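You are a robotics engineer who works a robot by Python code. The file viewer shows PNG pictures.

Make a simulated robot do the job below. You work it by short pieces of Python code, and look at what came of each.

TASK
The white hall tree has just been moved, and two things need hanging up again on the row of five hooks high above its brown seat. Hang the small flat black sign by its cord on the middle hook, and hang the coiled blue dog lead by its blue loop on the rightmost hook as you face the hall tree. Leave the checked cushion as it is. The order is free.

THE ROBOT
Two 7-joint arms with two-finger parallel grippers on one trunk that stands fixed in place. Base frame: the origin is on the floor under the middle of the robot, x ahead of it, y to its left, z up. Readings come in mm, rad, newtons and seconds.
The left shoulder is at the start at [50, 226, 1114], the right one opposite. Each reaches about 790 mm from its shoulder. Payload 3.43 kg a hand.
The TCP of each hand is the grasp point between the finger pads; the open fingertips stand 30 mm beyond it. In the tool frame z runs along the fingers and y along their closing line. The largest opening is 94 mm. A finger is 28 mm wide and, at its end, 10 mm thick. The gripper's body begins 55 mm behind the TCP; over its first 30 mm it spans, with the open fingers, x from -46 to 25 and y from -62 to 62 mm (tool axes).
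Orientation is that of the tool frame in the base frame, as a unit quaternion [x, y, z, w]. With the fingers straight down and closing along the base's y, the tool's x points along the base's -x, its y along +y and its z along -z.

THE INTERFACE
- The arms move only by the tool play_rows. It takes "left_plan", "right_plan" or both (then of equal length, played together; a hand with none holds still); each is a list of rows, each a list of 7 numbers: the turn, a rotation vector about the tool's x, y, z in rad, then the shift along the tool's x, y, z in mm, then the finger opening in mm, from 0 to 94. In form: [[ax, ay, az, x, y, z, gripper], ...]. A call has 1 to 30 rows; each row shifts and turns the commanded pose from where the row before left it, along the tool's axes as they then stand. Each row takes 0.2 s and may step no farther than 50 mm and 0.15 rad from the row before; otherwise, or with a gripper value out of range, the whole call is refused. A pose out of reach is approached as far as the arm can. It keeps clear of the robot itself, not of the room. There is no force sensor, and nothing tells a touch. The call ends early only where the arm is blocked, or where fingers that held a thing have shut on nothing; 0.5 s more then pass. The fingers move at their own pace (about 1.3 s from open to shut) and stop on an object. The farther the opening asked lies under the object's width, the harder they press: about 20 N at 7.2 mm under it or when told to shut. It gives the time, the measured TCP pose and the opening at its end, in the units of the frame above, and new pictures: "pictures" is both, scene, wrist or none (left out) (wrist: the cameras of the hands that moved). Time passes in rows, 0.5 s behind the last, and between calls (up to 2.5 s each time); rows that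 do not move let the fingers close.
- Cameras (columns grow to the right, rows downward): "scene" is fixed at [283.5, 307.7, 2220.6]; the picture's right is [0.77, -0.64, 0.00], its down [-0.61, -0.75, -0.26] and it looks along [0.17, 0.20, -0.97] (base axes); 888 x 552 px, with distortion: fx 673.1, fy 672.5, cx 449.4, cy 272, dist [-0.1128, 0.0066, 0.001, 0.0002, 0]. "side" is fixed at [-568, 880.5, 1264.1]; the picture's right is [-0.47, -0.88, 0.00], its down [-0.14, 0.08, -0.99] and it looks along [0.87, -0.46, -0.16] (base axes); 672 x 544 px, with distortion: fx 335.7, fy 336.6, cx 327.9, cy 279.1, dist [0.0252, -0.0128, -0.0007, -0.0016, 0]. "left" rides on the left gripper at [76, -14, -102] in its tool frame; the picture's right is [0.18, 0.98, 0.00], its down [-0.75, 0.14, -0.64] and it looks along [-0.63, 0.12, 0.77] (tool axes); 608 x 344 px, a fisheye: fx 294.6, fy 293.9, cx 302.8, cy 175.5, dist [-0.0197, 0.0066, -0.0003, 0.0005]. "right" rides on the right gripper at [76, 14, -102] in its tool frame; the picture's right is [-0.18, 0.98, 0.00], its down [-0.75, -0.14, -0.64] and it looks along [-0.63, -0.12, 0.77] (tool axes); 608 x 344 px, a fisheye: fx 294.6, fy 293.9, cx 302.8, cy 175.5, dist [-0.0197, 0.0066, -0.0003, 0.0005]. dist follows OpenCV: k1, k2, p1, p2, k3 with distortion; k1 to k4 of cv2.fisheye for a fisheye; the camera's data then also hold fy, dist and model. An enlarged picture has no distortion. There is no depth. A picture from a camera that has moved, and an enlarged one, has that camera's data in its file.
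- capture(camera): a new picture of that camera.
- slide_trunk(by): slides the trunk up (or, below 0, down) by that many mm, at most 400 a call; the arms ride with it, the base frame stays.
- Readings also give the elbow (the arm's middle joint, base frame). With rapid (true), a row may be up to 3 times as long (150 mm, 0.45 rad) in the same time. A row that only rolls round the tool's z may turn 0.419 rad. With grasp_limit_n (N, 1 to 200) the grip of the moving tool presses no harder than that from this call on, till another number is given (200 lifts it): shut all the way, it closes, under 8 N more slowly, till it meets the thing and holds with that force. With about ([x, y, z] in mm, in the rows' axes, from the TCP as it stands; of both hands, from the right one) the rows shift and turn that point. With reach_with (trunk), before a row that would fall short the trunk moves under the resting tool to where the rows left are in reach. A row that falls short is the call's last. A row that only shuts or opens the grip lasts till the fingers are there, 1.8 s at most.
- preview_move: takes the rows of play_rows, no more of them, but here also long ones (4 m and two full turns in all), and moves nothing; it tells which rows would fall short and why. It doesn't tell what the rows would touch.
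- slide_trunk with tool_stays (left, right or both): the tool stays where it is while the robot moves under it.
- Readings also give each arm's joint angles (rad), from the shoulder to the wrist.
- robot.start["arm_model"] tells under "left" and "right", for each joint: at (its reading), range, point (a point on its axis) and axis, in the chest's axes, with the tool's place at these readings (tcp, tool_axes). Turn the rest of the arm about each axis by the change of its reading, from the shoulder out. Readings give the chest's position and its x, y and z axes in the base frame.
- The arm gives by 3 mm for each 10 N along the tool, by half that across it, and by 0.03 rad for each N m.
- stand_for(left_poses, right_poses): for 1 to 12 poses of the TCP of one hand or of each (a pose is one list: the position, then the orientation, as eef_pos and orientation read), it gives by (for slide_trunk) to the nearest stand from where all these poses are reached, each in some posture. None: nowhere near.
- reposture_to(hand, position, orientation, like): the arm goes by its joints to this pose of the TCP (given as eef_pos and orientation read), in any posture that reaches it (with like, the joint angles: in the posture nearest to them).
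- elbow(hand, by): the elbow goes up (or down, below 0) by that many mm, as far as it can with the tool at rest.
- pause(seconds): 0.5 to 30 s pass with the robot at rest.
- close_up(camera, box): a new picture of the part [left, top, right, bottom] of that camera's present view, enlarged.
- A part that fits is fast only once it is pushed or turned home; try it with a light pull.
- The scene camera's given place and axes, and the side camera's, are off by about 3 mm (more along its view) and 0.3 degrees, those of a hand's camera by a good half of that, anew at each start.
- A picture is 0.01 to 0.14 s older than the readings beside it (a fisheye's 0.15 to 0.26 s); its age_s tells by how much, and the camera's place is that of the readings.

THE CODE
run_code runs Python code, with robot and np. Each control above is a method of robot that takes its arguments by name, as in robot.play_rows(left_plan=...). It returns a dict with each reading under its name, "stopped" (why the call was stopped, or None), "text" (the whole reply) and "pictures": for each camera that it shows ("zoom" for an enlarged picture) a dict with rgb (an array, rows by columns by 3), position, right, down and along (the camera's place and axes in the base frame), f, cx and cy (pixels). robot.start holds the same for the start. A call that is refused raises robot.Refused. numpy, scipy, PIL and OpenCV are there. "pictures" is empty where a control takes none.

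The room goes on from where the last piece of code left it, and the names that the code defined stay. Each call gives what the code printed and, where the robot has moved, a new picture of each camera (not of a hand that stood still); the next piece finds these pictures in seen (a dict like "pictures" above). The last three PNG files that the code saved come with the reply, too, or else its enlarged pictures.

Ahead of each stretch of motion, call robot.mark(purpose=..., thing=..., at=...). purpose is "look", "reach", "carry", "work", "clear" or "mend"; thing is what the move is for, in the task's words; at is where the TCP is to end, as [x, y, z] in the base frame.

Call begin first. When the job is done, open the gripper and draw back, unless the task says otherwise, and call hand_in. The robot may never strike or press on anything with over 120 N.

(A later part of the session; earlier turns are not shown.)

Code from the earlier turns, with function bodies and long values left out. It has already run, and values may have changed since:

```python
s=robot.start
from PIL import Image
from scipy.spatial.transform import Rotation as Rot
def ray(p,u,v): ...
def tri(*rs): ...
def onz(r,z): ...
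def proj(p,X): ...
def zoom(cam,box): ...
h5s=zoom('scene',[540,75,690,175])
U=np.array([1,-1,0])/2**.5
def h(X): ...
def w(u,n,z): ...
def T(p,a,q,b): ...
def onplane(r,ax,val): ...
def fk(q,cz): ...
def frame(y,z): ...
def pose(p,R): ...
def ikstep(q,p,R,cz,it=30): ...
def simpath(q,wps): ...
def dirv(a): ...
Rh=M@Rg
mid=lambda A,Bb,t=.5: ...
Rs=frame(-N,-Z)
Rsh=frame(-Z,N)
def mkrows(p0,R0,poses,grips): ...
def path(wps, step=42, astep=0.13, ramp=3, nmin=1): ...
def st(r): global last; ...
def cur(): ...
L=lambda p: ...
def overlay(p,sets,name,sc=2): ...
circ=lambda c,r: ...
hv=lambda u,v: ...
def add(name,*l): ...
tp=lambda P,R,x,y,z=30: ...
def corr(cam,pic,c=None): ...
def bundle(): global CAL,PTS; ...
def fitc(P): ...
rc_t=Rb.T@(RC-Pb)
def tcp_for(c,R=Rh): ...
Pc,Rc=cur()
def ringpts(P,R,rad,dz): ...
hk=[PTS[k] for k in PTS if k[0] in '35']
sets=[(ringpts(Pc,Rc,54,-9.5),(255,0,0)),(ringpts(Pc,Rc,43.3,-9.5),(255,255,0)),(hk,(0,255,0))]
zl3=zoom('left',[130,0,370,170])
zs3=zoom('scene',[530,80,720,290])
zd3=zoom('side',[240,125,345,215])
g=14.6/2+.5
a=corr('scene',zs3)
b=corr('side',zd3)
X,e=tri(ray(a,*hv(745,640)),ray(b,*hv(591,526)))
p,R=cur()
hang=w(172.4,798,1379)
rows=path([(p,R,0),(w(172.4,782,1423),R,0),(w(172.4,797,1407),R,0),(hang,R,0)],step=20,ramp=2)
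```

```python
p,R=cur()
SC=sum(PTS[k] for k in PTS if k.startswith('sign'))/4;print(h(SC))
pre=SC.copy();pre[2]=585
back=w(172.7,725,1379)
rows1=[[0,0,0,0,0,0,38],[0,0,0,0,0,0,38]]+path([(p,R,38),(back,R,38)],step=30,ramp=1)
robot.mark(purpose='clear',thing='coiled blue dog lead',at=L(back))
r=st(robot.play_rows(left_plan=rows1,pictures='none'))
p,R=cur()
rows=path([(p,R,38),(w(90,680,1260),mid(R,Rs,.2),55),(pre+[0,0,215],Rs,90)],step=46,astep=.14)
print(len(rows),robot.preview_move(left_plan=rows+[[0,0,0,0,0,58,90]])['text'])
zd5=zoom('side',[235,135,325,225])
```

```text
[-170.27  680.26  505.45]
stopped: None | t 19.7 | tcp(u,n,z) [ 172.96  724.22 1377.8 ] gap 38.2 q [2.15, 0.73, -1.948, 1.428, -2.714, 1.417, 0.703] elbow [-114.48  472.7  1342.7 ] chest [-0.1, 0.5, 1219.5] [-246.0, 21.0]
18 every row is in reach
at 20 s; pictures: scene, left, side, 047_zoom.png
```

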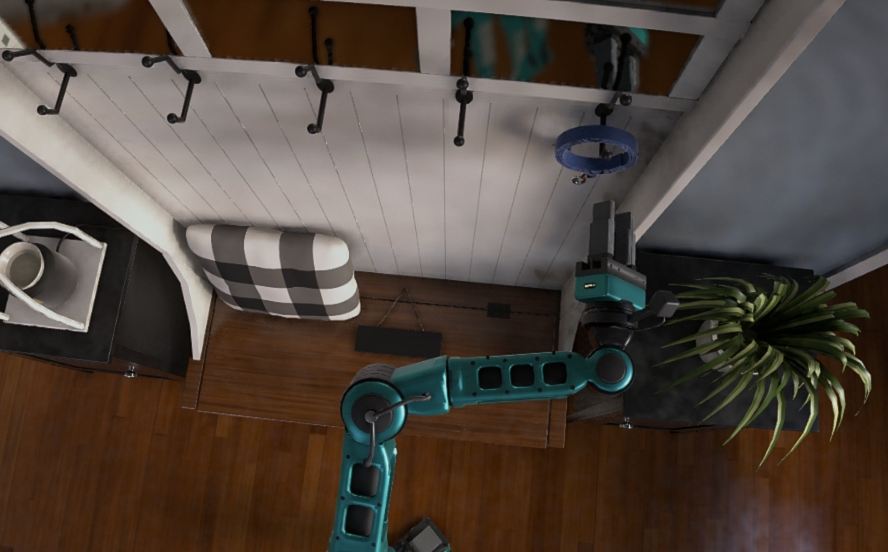

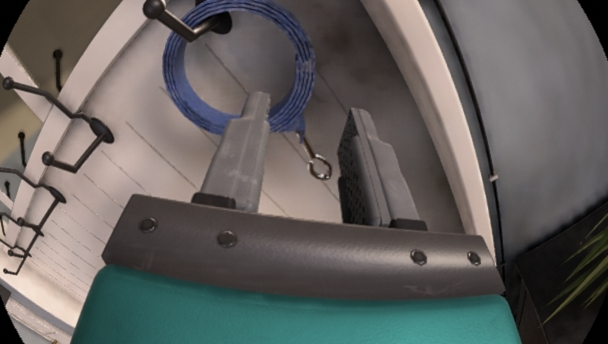

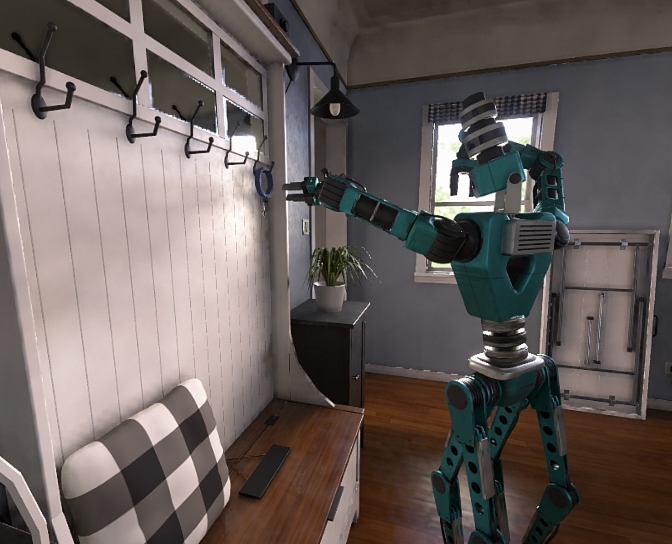

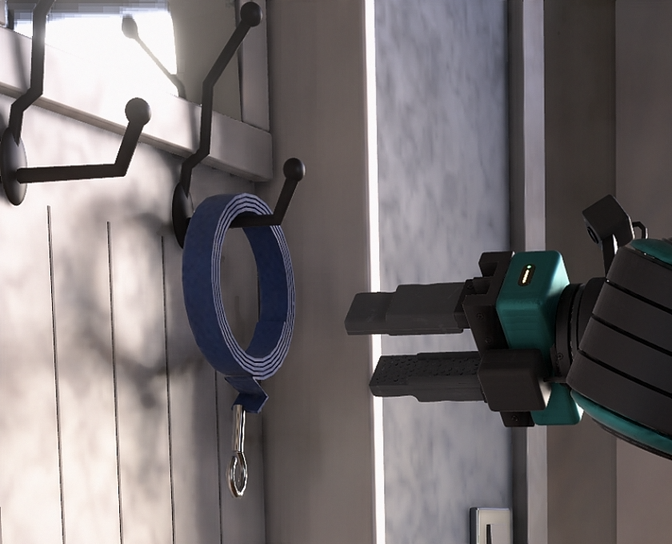

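```python
robot.mark(purpose='reach',thing='small flat black sign',at=L([SC[0],SC[1],528.5]))
r=st(robot.play_rows(left_plan=rows,pictures='none'))
if r['stopped'] is None and np.linalg.norm(cur()[0]-pre-[0,0,215])<15:
    st(robot.slide_trunk(by=-215))
Pd,Rd=cur();print(np.degrees(Rot.from_matrix(Rd.T@Rs).as_rotvec()))
g=last['left_finger_gap']/2+.5
sets=[([PTS[k] for k in PTS if k.startswith('sign') or k=='apex'],(0,255,0)),([tp(Pd,Rd,x,y) for x in(-14,14) for y in(-g,g)],(255,0,0))]
zl6=zoom('left',[90,0,480,240]);overlay(corr('left',zl6),sets,'a.png')
zd6=zoom('side',[220,410,320,505]);overlay(corr('side',zd6),sets,'b.png')
```

```text
stopped: None | t 23.7 | tcp(u,n,z) [-170.91  682.99  800.6 ] gap 89.6 q [1.335, 1.239, -2.175, 1.026, -1.14, 0.838, -1.141] elbow [-248.27  471.43 1181.  ] chest [0.5, -0.3, 1219.2] [-246.0, 21.0]
stopped: None | t 26.9 | tcp(u,n,z) [-170.84  683.07  585.7 ] gap 89.6 q [1.306, 1.248, -2.124, 1.031, -1.171, 0.848, -1.127] elbow [-247.35  470.79  965.8 ] chest [-0.3, 0.9, 1003.7] [-31.0, 236.0]
[-0.32  0.13 -0.03]
at 27 s; pictures: scene, right, left, side, a.png, b.png
```

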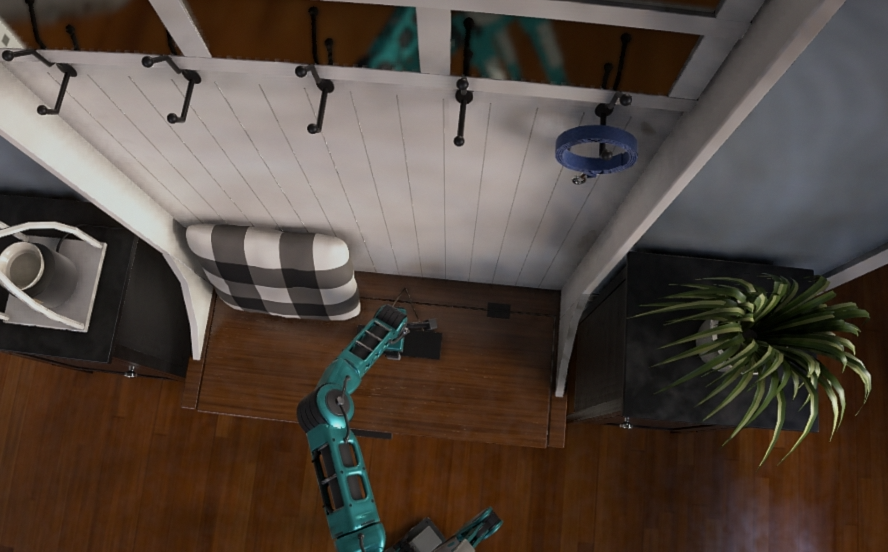

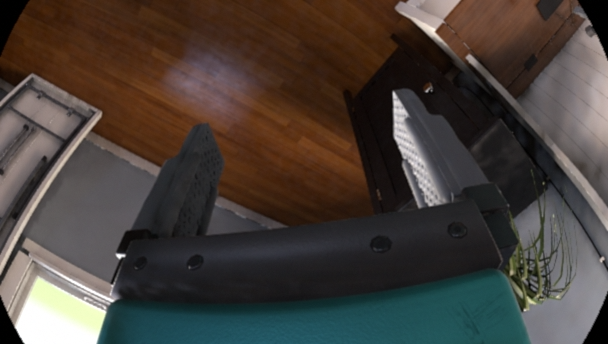

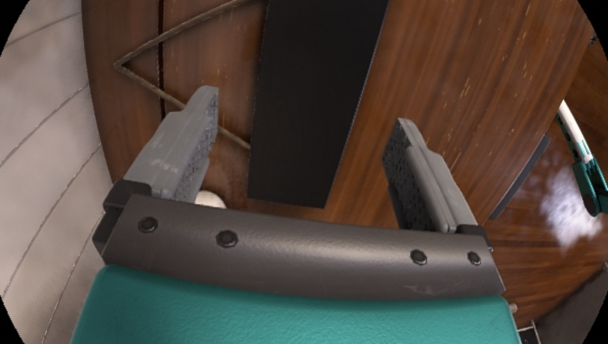

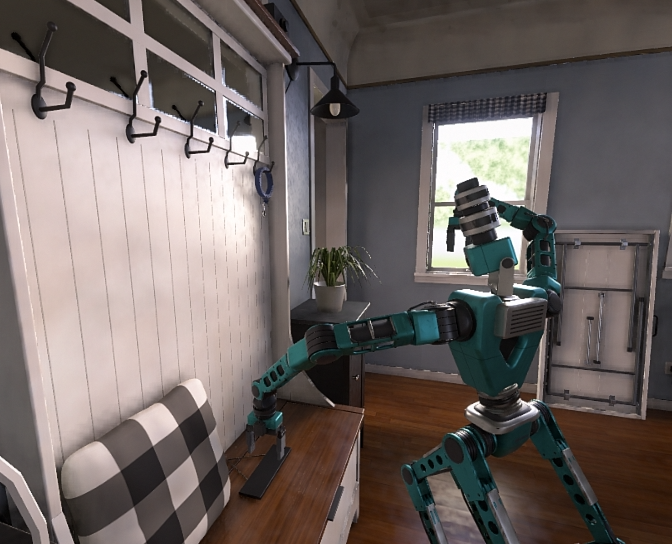

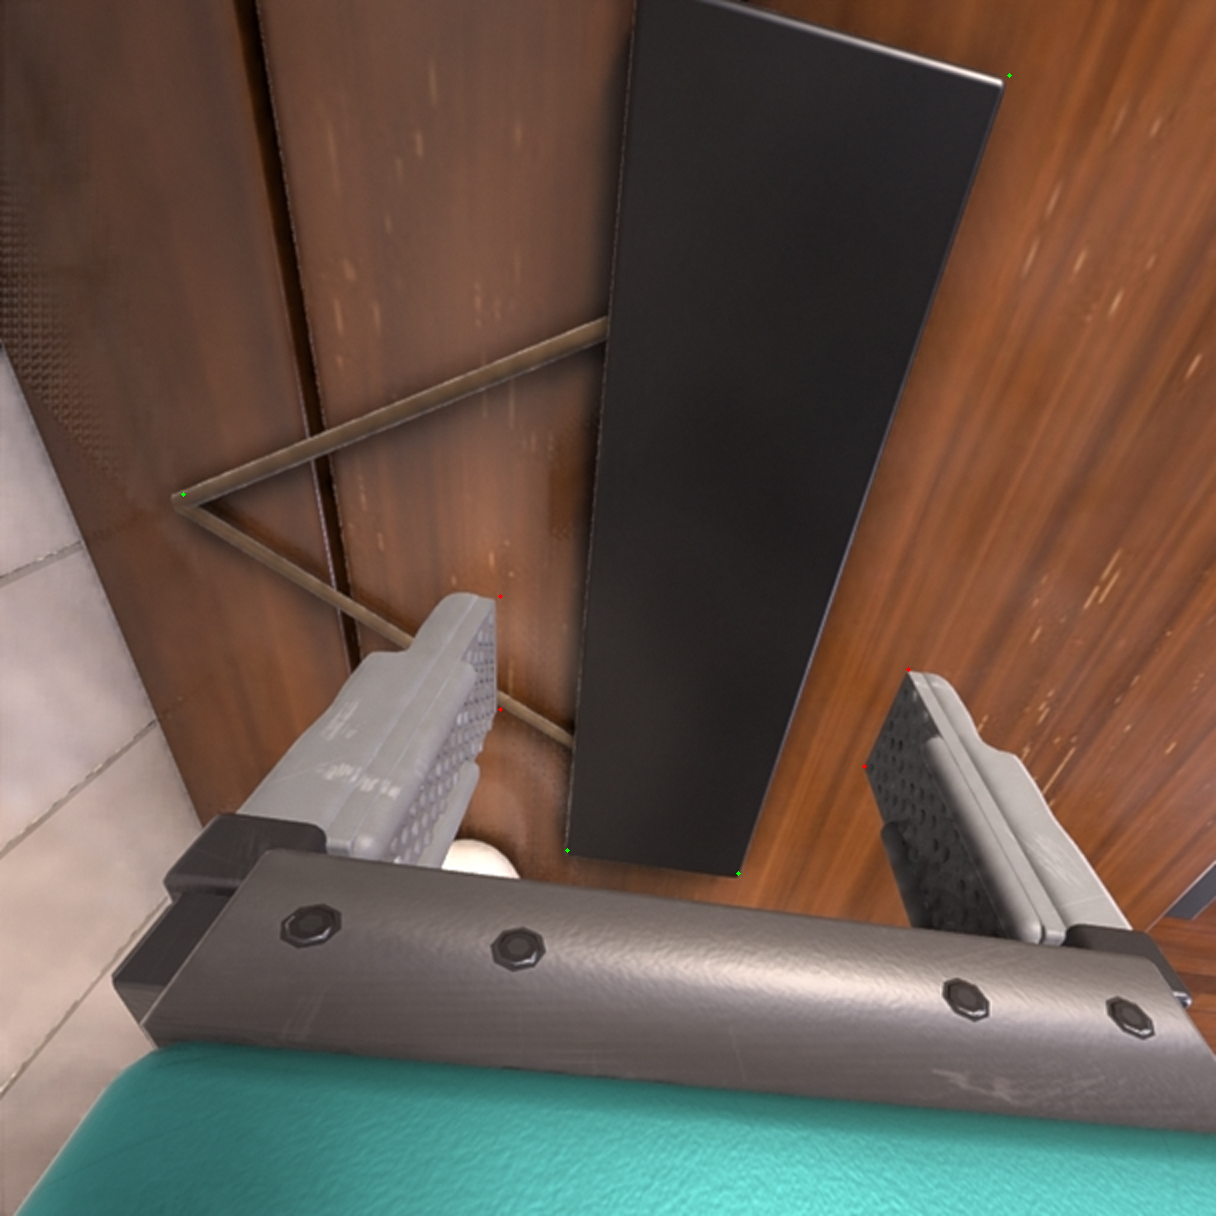

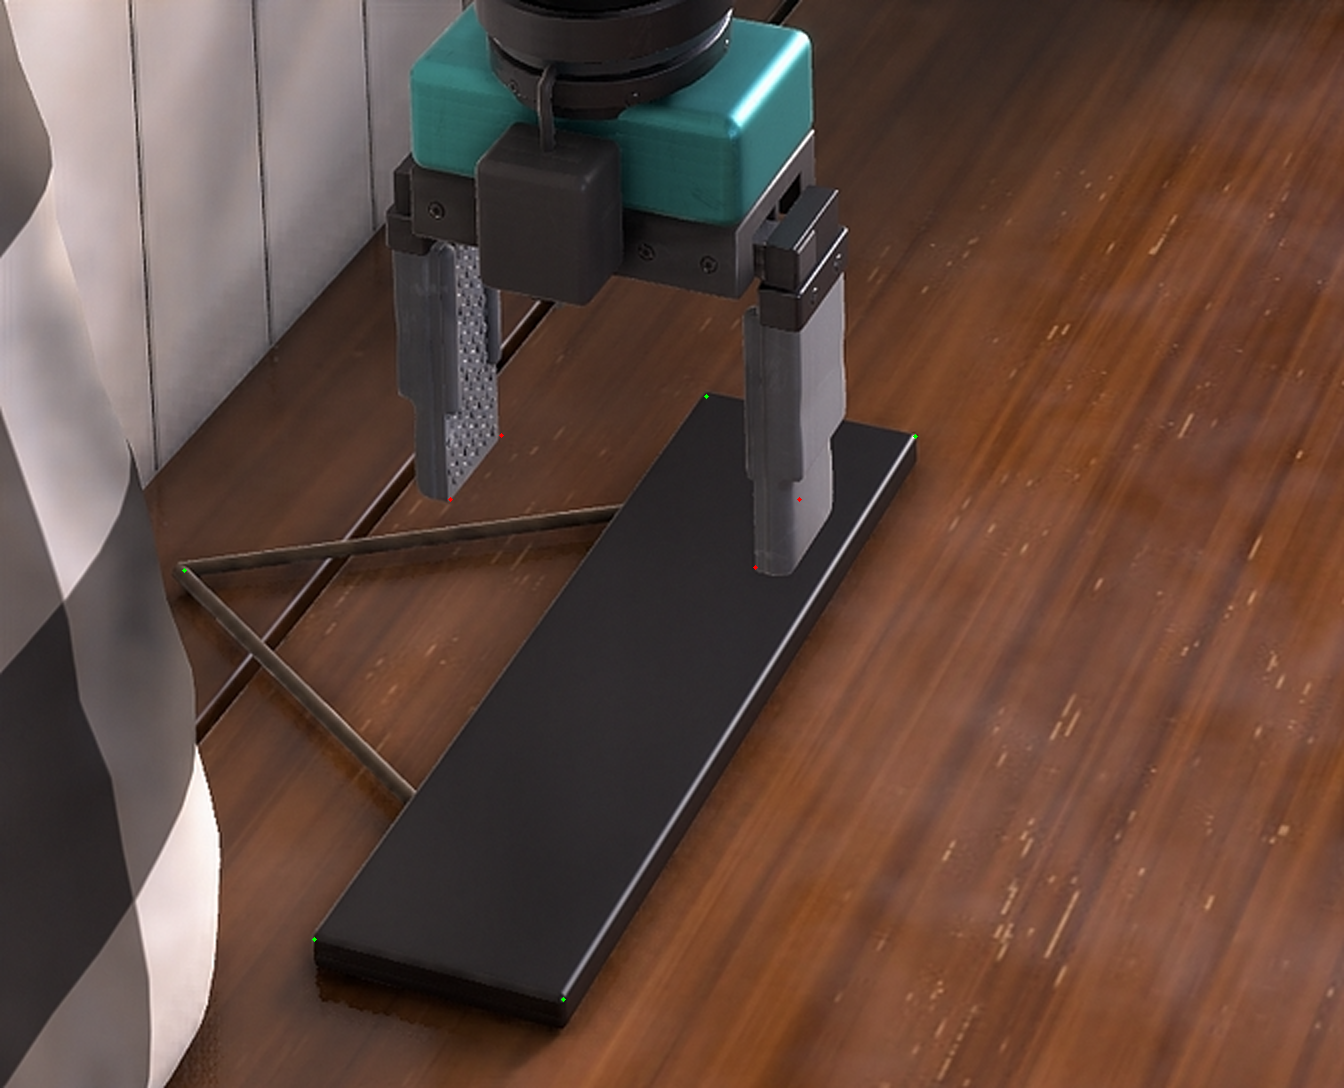

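```python
add('apex',('left',zl6,hv(180,500)))
add('sign front right',('left',zl6,hv(1001,84)))
add('sign front left',('left',zl6,hv(739,877)))
add('sign back left',('left',zl6,hv(566,854)))
g=last['left_finger_gap']/2+1
add(tp(Pd,Rd,14,g),('left',zl6,hv(910,672)))
add(tp(Pd,Rd,14,-g),('left',zl6,hv(495,599)),('side',zd6,hv(498,436)))
add(tp(Pd,Rd,-14,g),('left',zl6,hv(865,767)),('side',zd6,hv(757,571)))
add(tp(Pd,Rd,-14,-g),('side',zd6,hv(447,502)))
bundle()
q=corr('side',zd6)
for a,b in [((314,939),(315,966)),((563,1000),(562,1029))]:
    print(h(onplane(ray(q,*hv(*a)),U,-280.5)),h(onplane(ray(q,*hv(*b)),U,-280.5)))
```

```text
cost 53.97877632344499 max 3.733162377807521
scene [-3.73 -0.34 -5.54] [ 0.03  0.25 -0.03]
side [ 1.53 -2.8  -4.93] [-0.11  0.14  0.2 ]
left [-1.63  1.09  2.57] [-0.18 -0.14 -0.11]
3 bend [-220.23  794.09 1453.76] [1.15 1.03 1.01]
3 lowball [-221.38  781.78 1482.67] [1.16 1.06 1.01]
3 root [-221.7   854.24 1453.76] [1.14 1.02 0.99]
3 upball [-221.32  806.71 1573.06] [1.17 1.14 1.01]
5 bend [ 140.9   793.64 1454.7 ] [0.58 0.87 0.49]
5 lowball [ 140.34  781.73 1482.65] [0.55 0.88 0.44]
5 root [ 139.57  853.03 1454.37] [1.   0.92 0.9 ]
5 upball [ 139.51  806.55 1572.59] [1.01 0.97 0.9 ]
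apex [-170.04  824.98  503.32] [0.48 0.51 0.73]
clip [  4.47 635.06 501.35] [0.47 0.5  0.68]
fold [ 53.84 623.66 517.13] [0.45 0.48 0.72]
hingeBR [111.17 808.11 497.62] [0.66 0.59 0.78]
hingeFL [ 51.56 768.74 497.55] [0.55 0.57 0.73]
hingeFR [111.1  769.09 497.86] [0.61 0.56 0.78]
sign back left [-281.09  714.66  506.61] [0.51 0.46 0.62]
sign back right [-60.63 714.31 505.63] [0.9  0.61 1.06]
sign front left [-280.61  645.31  506.92] [0.54 0.44 0.61]
sign front right [-61.04 646.46 505.76] [0.39 0.44 0.83]
strapend [104.32 603.47 515.6 ] [0.44 0.43 0.82]
[-280.5   714.91  505.7 ] [-280.5   715.03  498.01]
[-280.5   645.66  506.43] [-280.5   646.26  498.19]
at 27 s; pictures: none, as the robot has not moved
```

```python
SC=sum(PTS[k] for k in PTS if k.startswith('sign'))/4
Ps=SC.copy();Ps[2]=528.8
robot.mark(purpose='reach',thing='small flat black sign',at=L(Ps))
p,R=cur()
rows=path([(p,R,90),(Ps+[0,0,20],Rs,84),(Ps,Rs,84)],step=22,ramp=2)
for x in rows:x[6]=84
rows+=[[0,0,0,0,0,0,58]]
r=st(robot.play_rows(left_plan=rows,pictures='none'))
print(h(Ps),np.degrees(Rot.from_matrix(cur()[1].T@Rs).as_rotvec()))
zl7=zoom('left',[90,0,480,240]);zd7=zoom('side',[220,425,310,505])
```

```text
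stopped: None | t 28.9 | tcp(u,n,z) [-170.77  681.58  530.2 ] gap 69.6 q [1.08, 1.105, -2.059, 0.822, -0.998, 0.764, -1.257] elbow [-221.4   475.53  923.6 ] chest [-0.3, 0.8, 1003.7] [-31.0, 236.0]
[-170.84  680.18  528.8 ] [-0.17  0.19 -0.03]
at 29 s; pictures: scene, left, side, 055_zoom.png, 056_zoom.png
```

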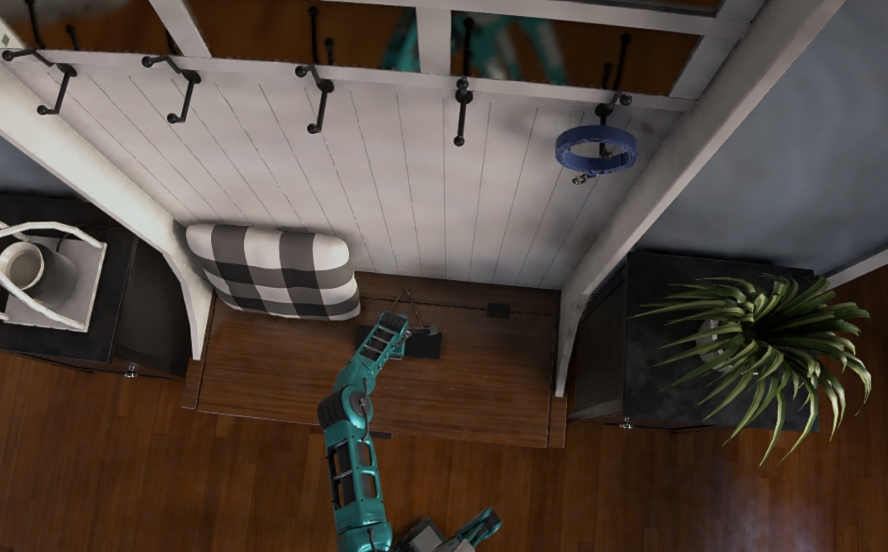

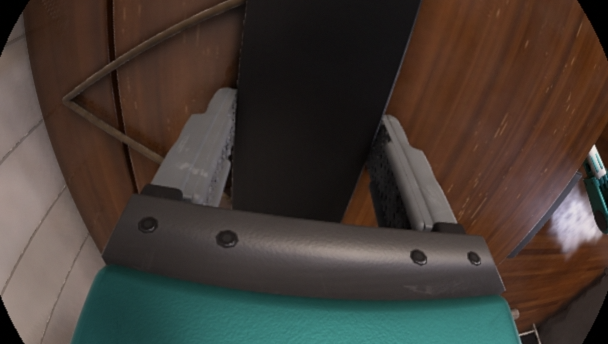

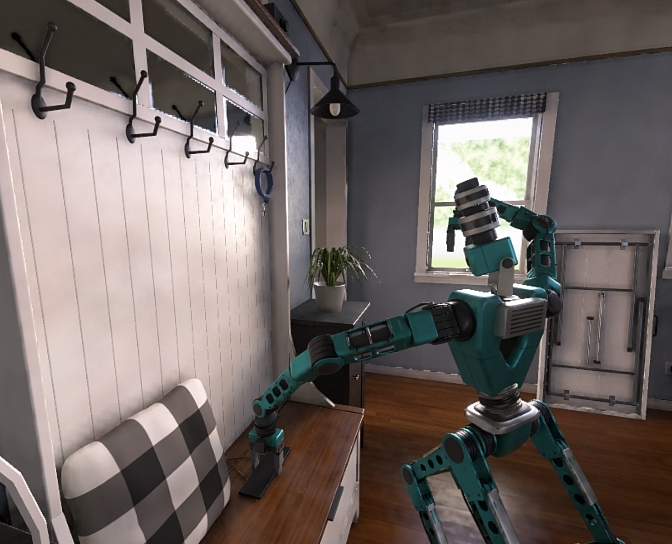

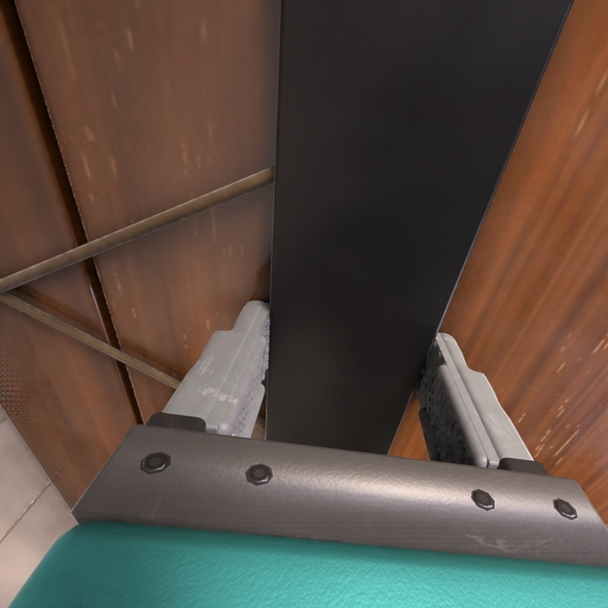

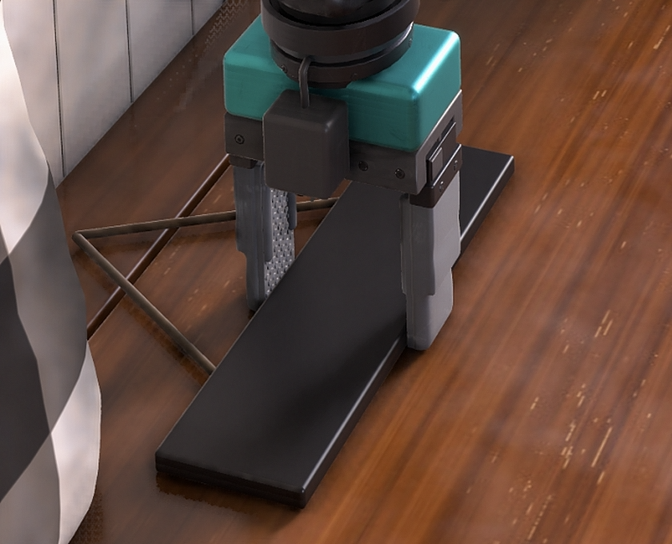

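```python
Pe,Re=cur();left_sign=seen['left']
p,R=cur()
pre=w(-221,715,1378)
hang=w(-221,795,1318)
rows=path([(p,R,58),(w(-166,668,590),R,58),(w(-190,665,950),mid(R,Rsh,.55),58),(w(-216,695,1270),Rsh,58),(pre,Rsh,58)],step=40,astep=.11,ramp=4)
more=mkrows(pre,Rsh,[(w(-221,795,1378),Rsh),(hang,Rsh)],[58,58])
pv=robot.preview_move(left_plan=rows+more)['text'];print(len(rows),pv)
if 'every row is in reach' in pv:
    robot.mark(purpose='carry',thing='small flat black sign',at=L(hang))
    r=st(robot.play_rows(left_plan=rows,pictures='none'))
    zl8=zoom('left',[20,0,420,240]);zs8=zoom('scene',[200,60,460,290]);zd8=zoom('side',[170,95,290,225])
```

```text
26 every row is in reach
stopped: None | t 34.6 | tcp(u,n,z) [-224.15  716.44 1377.8 ] gap 69.6 q [2.3, 1.201, -0.944, 1.237, -2.578, 1.377, -1.407] elbow [-262.2   448.73 1094.2 ] chest [-0.8, 0.3, 1003.2] [-31.0, 236.0]
at 35 s; pictures: scene, left, side, 060_zoom.png, 061_zoom.png, 062_zoom.png
```

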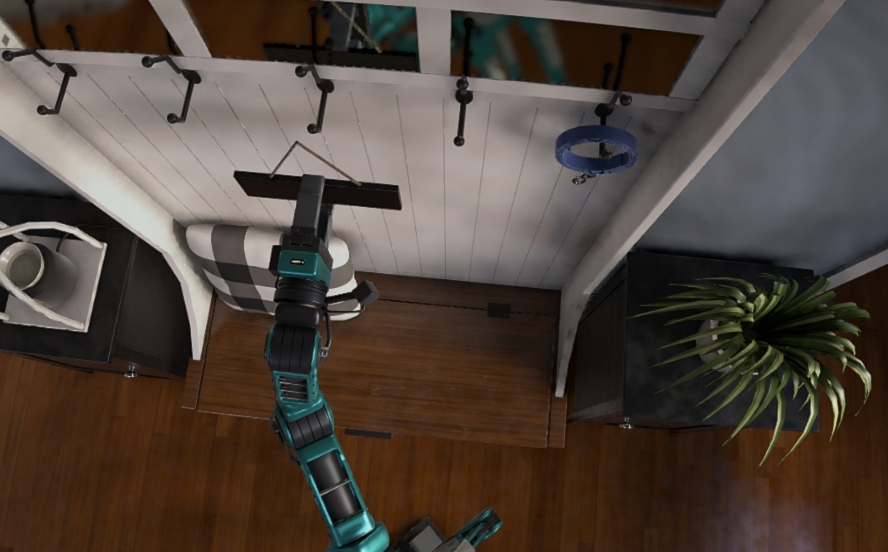

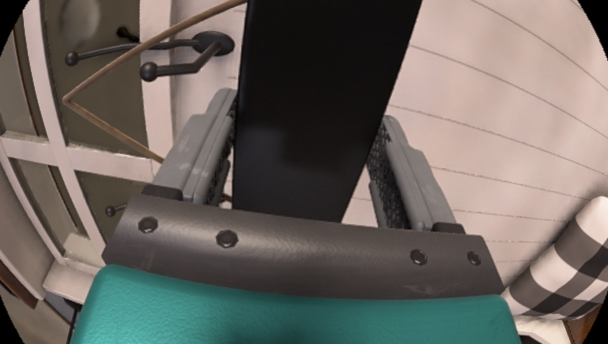

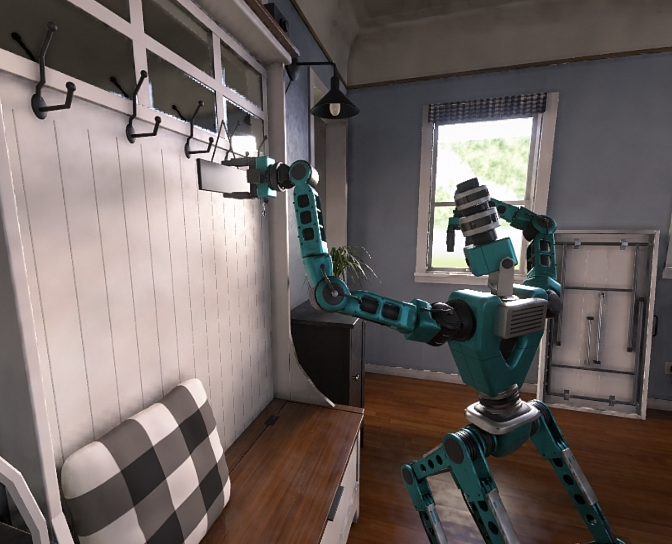

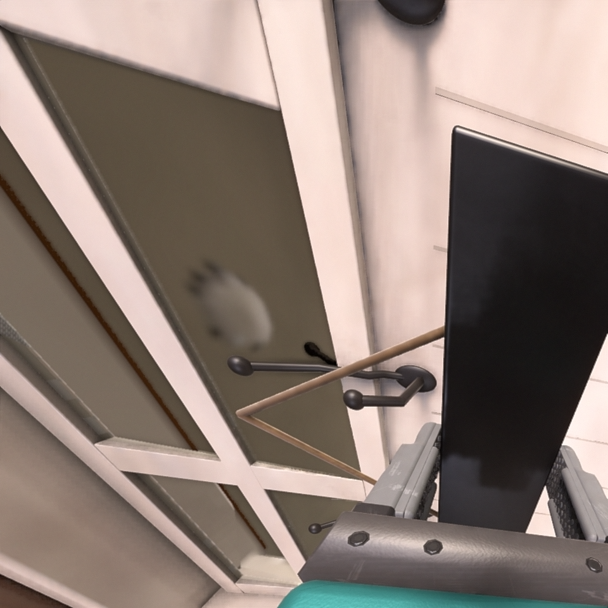

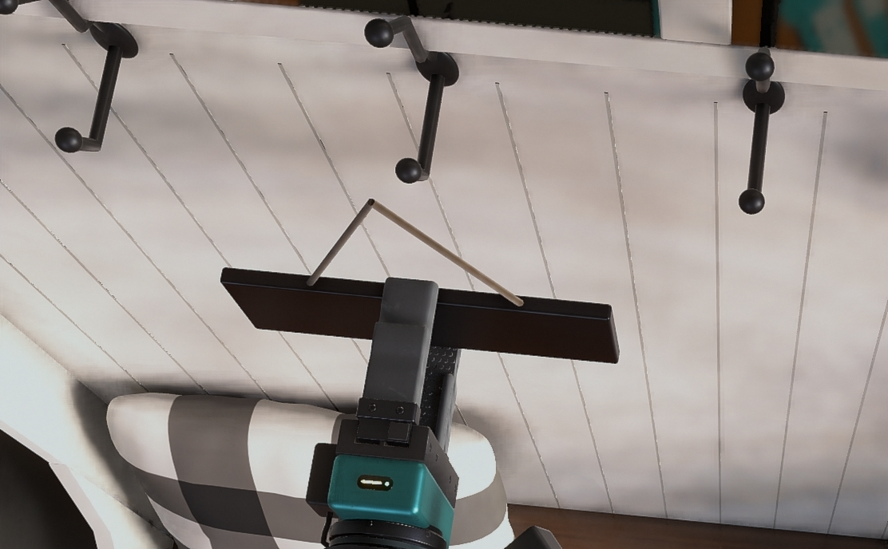

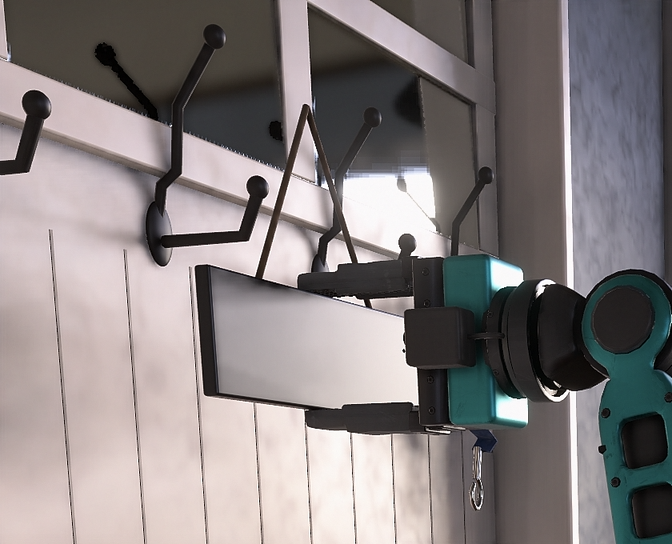

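```python
Pf,Rf=cur()
a=corr('scene',zs8);b=corr('side',zd8);c=corr('left',zl8)
AP,e=tri(ray(a,372,203),ray(b,306,106),ray(c,240,414));print('apex',h(AP),e)
CL,e=tri(ray(a,311,283),ray(b,260,277));print('cordL',h(CL),e)
CR,e=tri(ray(a,520,303),ray(b,369,306));print('cordR',h(CR),e)
X,e=tri(ray(a,408,170),ray(b,257,187),ray(c,353,399));print('ball',h(X),e)
TL,e=tri(ray(a,221,282),ray(b,208,265));print('TL',h(TL),e)
TR,e=tri(ray(a,612,319),ray(c,455,128));print('TR',h(TR),e)
print('cord dia',7/a['f']*((AP-a['position'])@a['along']))
print(np.degrees(Rot.from_matrix(Rf.T@Rsh).as_rotvec()),Rf.T@(AP-Pf))
```

```text
apex [-224.91  742.29 1524.69] [0.4, 1.0, 1.1]
cordL [-282.86  740.61 1416.18] [0.0, 0.0]
cordR [-165.39  740.15 1416.71] [0.4, 0.4]
ball [-221.39  782.54 1481.6 ] [0.3, 0.8, 0.9]
TL [-333.89  737.36 1413.94] [0.2, 0.2]
TR [-113.73  737.29 1411.64] [0.0, 0.0]
cord dia 3.4338976837687647
[ 0.45 -0.08  0.19] [  -0.32 -147.09   24.69]
at 35 s; pictures: none, as the robot has not moved
```

```python
p,R=cur()
hang=w(-220.5,793,1319)
robot.mark(purpose='carry',thing='small flat black sign',at=L(hang))
rows=path([(p,R,58),(w(-220.7,745,1378),R,58),(w(-220.5,777,1376),R,58),(w(-220.5,792,1355),R,58),(hang,R,58)],step=20,ramp=2)
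r=st(robot.play_rows(left_plan=rows,pictures='none'))
zl9=zoom('left',[10,50,170,170]);zs9=zoom('scene',[230,60,430,200]);zd9=zoom('side',[165,120,265,225])
```

```text
stopped: None | t 36.6 | tcp(u,n,z) [-220.69  793.44 1317.9 ] gap 69.6 q [2.105, 1.269, -0.96, 1.14, -2.536, 1.112, -1.353] elbow [-265.31  457.22 1065.4 ] chest [-0.8, 0.3, 1003.2] [-31.0, 236.0]
at 37 s; pictures: scene, left, side, 065_zoom.png, 066_zoom.png, 067_zoom.png
```

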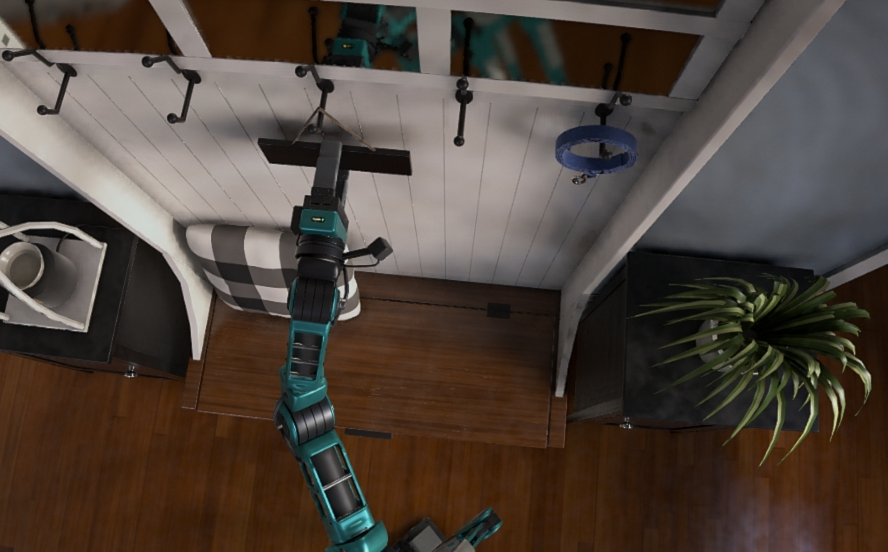

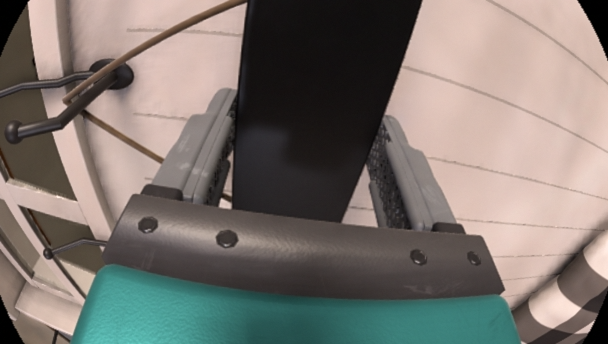

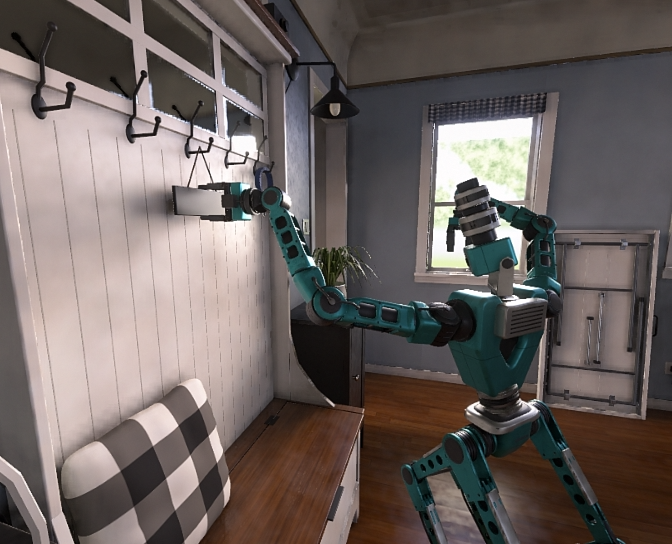

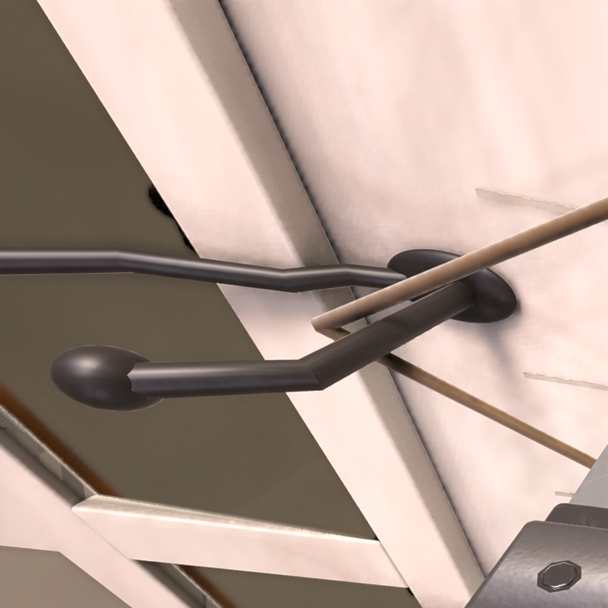

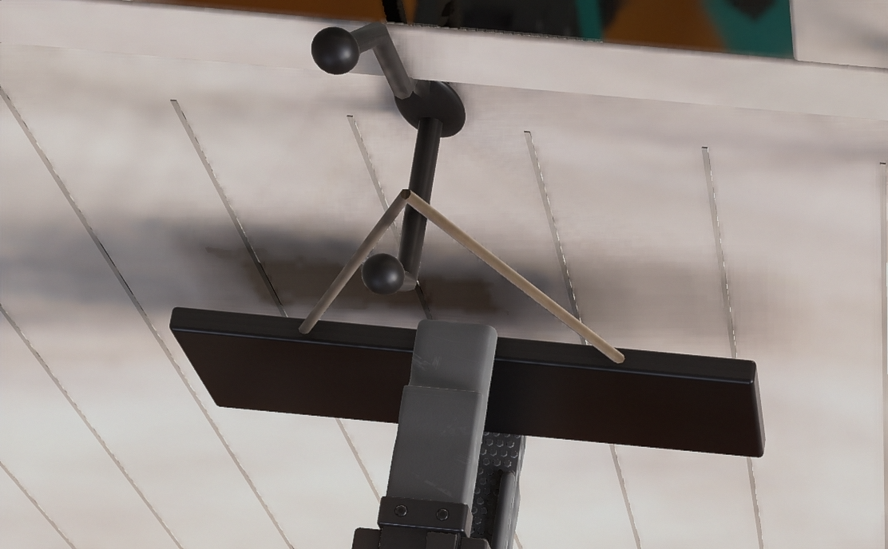

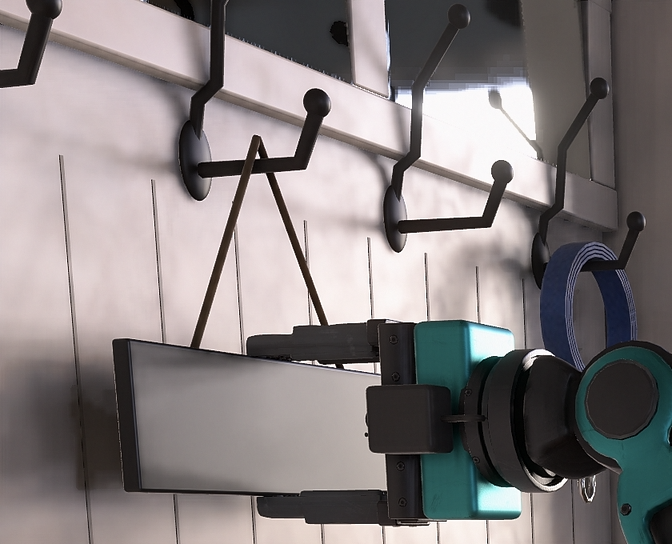

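```python
p,R=cur()
back=w(-220.7,660,1310)
robot.mark(purpose='clear',thing='small flat black sign',at=L(back))
rows=[[0,0,0,0,0,0,90],[0,0,0,0,0,0,90]]+path([(p,R,90),(back,R,90)],step=32,ramp=2)
r=st(robot.play_rows(left_plan=rows,pictures='none'))
zs10=zoom('scene',[230,50,680,220]);zd10=zoom('side',[160,110,295,230])
a=np.array(s['pictures']['scene']['rgb']);b=robot.capture(camera='scene')['pictures']['scene']['rgb']
Image.fromarray(zs10['rgb']).save('a.png');Image.fromarray(zd10['rgb']).save('b.png')
Image.fromarray(np.vstack([a[190:480],b[190:480]])).save('c.png')
```

```text
stopped: None | t 39.2 | tcp(u,n,z) [-221.04  659.02 1309.4 ] gap 90.4 q [2.112, 1.485, -0.885, 1.705, -2.459, 1.487, -1.19] elbow [-317.63  426.67 1035.4 ] chest [-0.8, 0.2, 1003.2] [-31.0, 236.0]
at 39 s; pictures: scene, left, side, a.png, b.png, c.png
```

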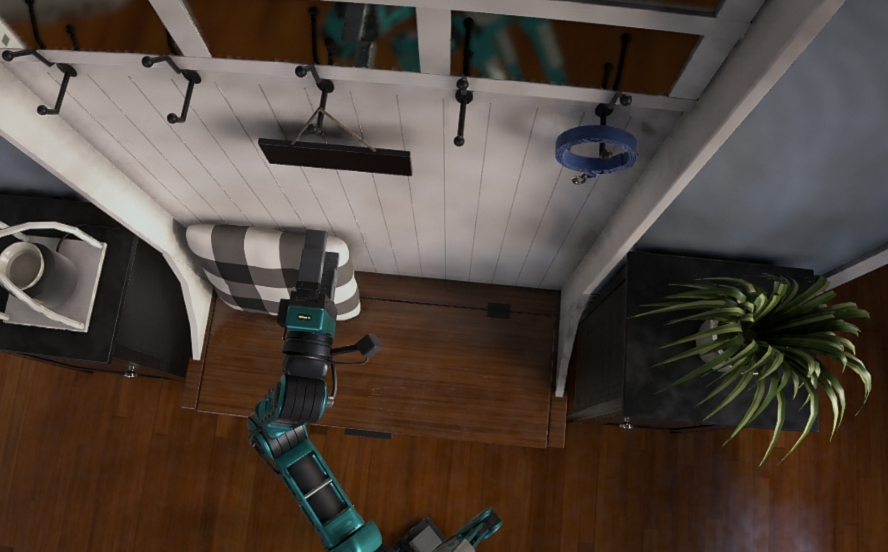

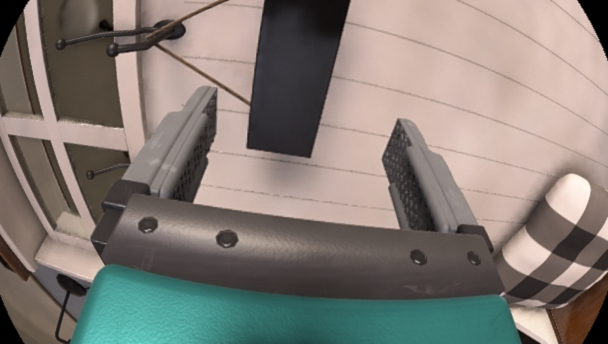

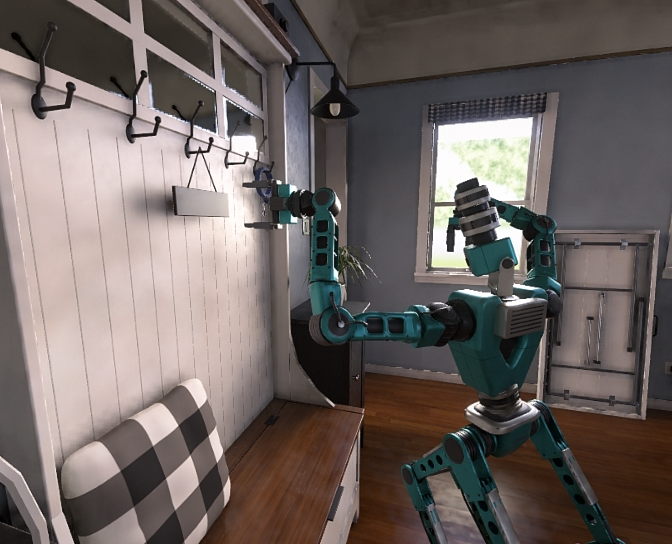

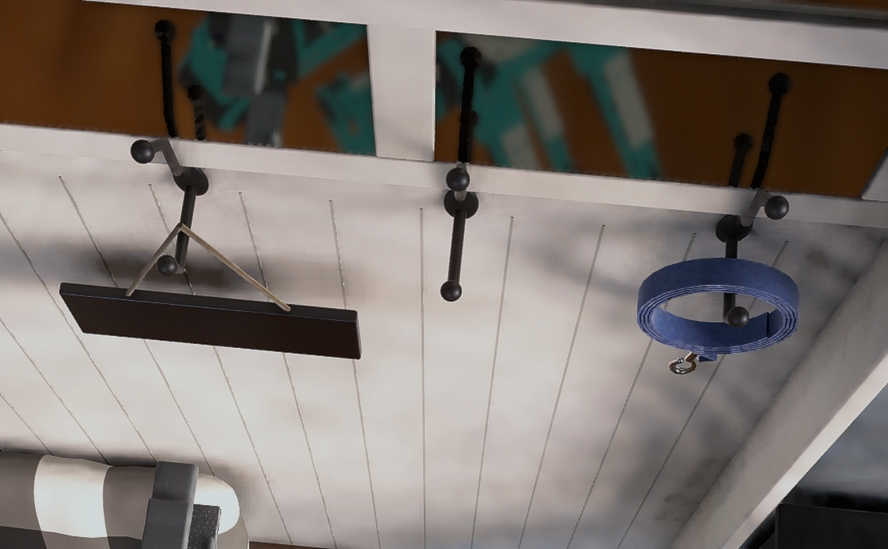

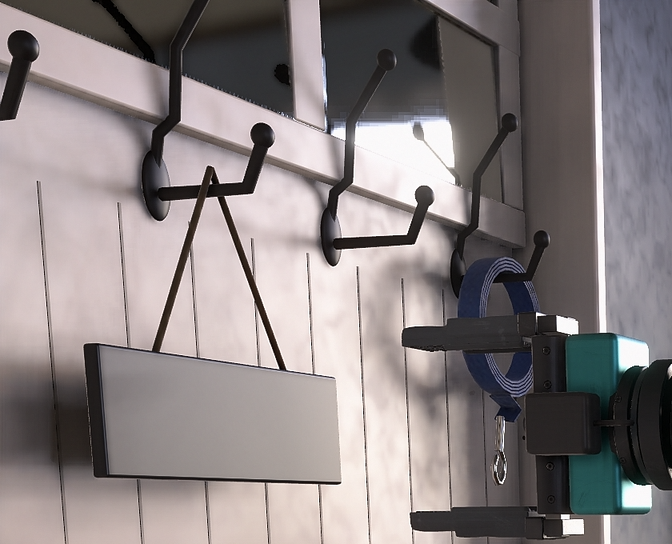

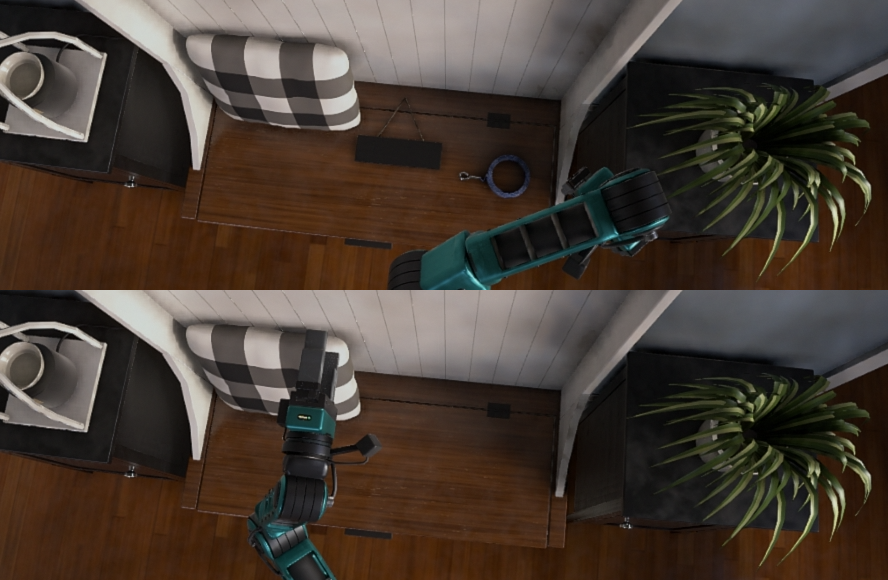

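Request:
hand_in()

```text
Handed in.
```

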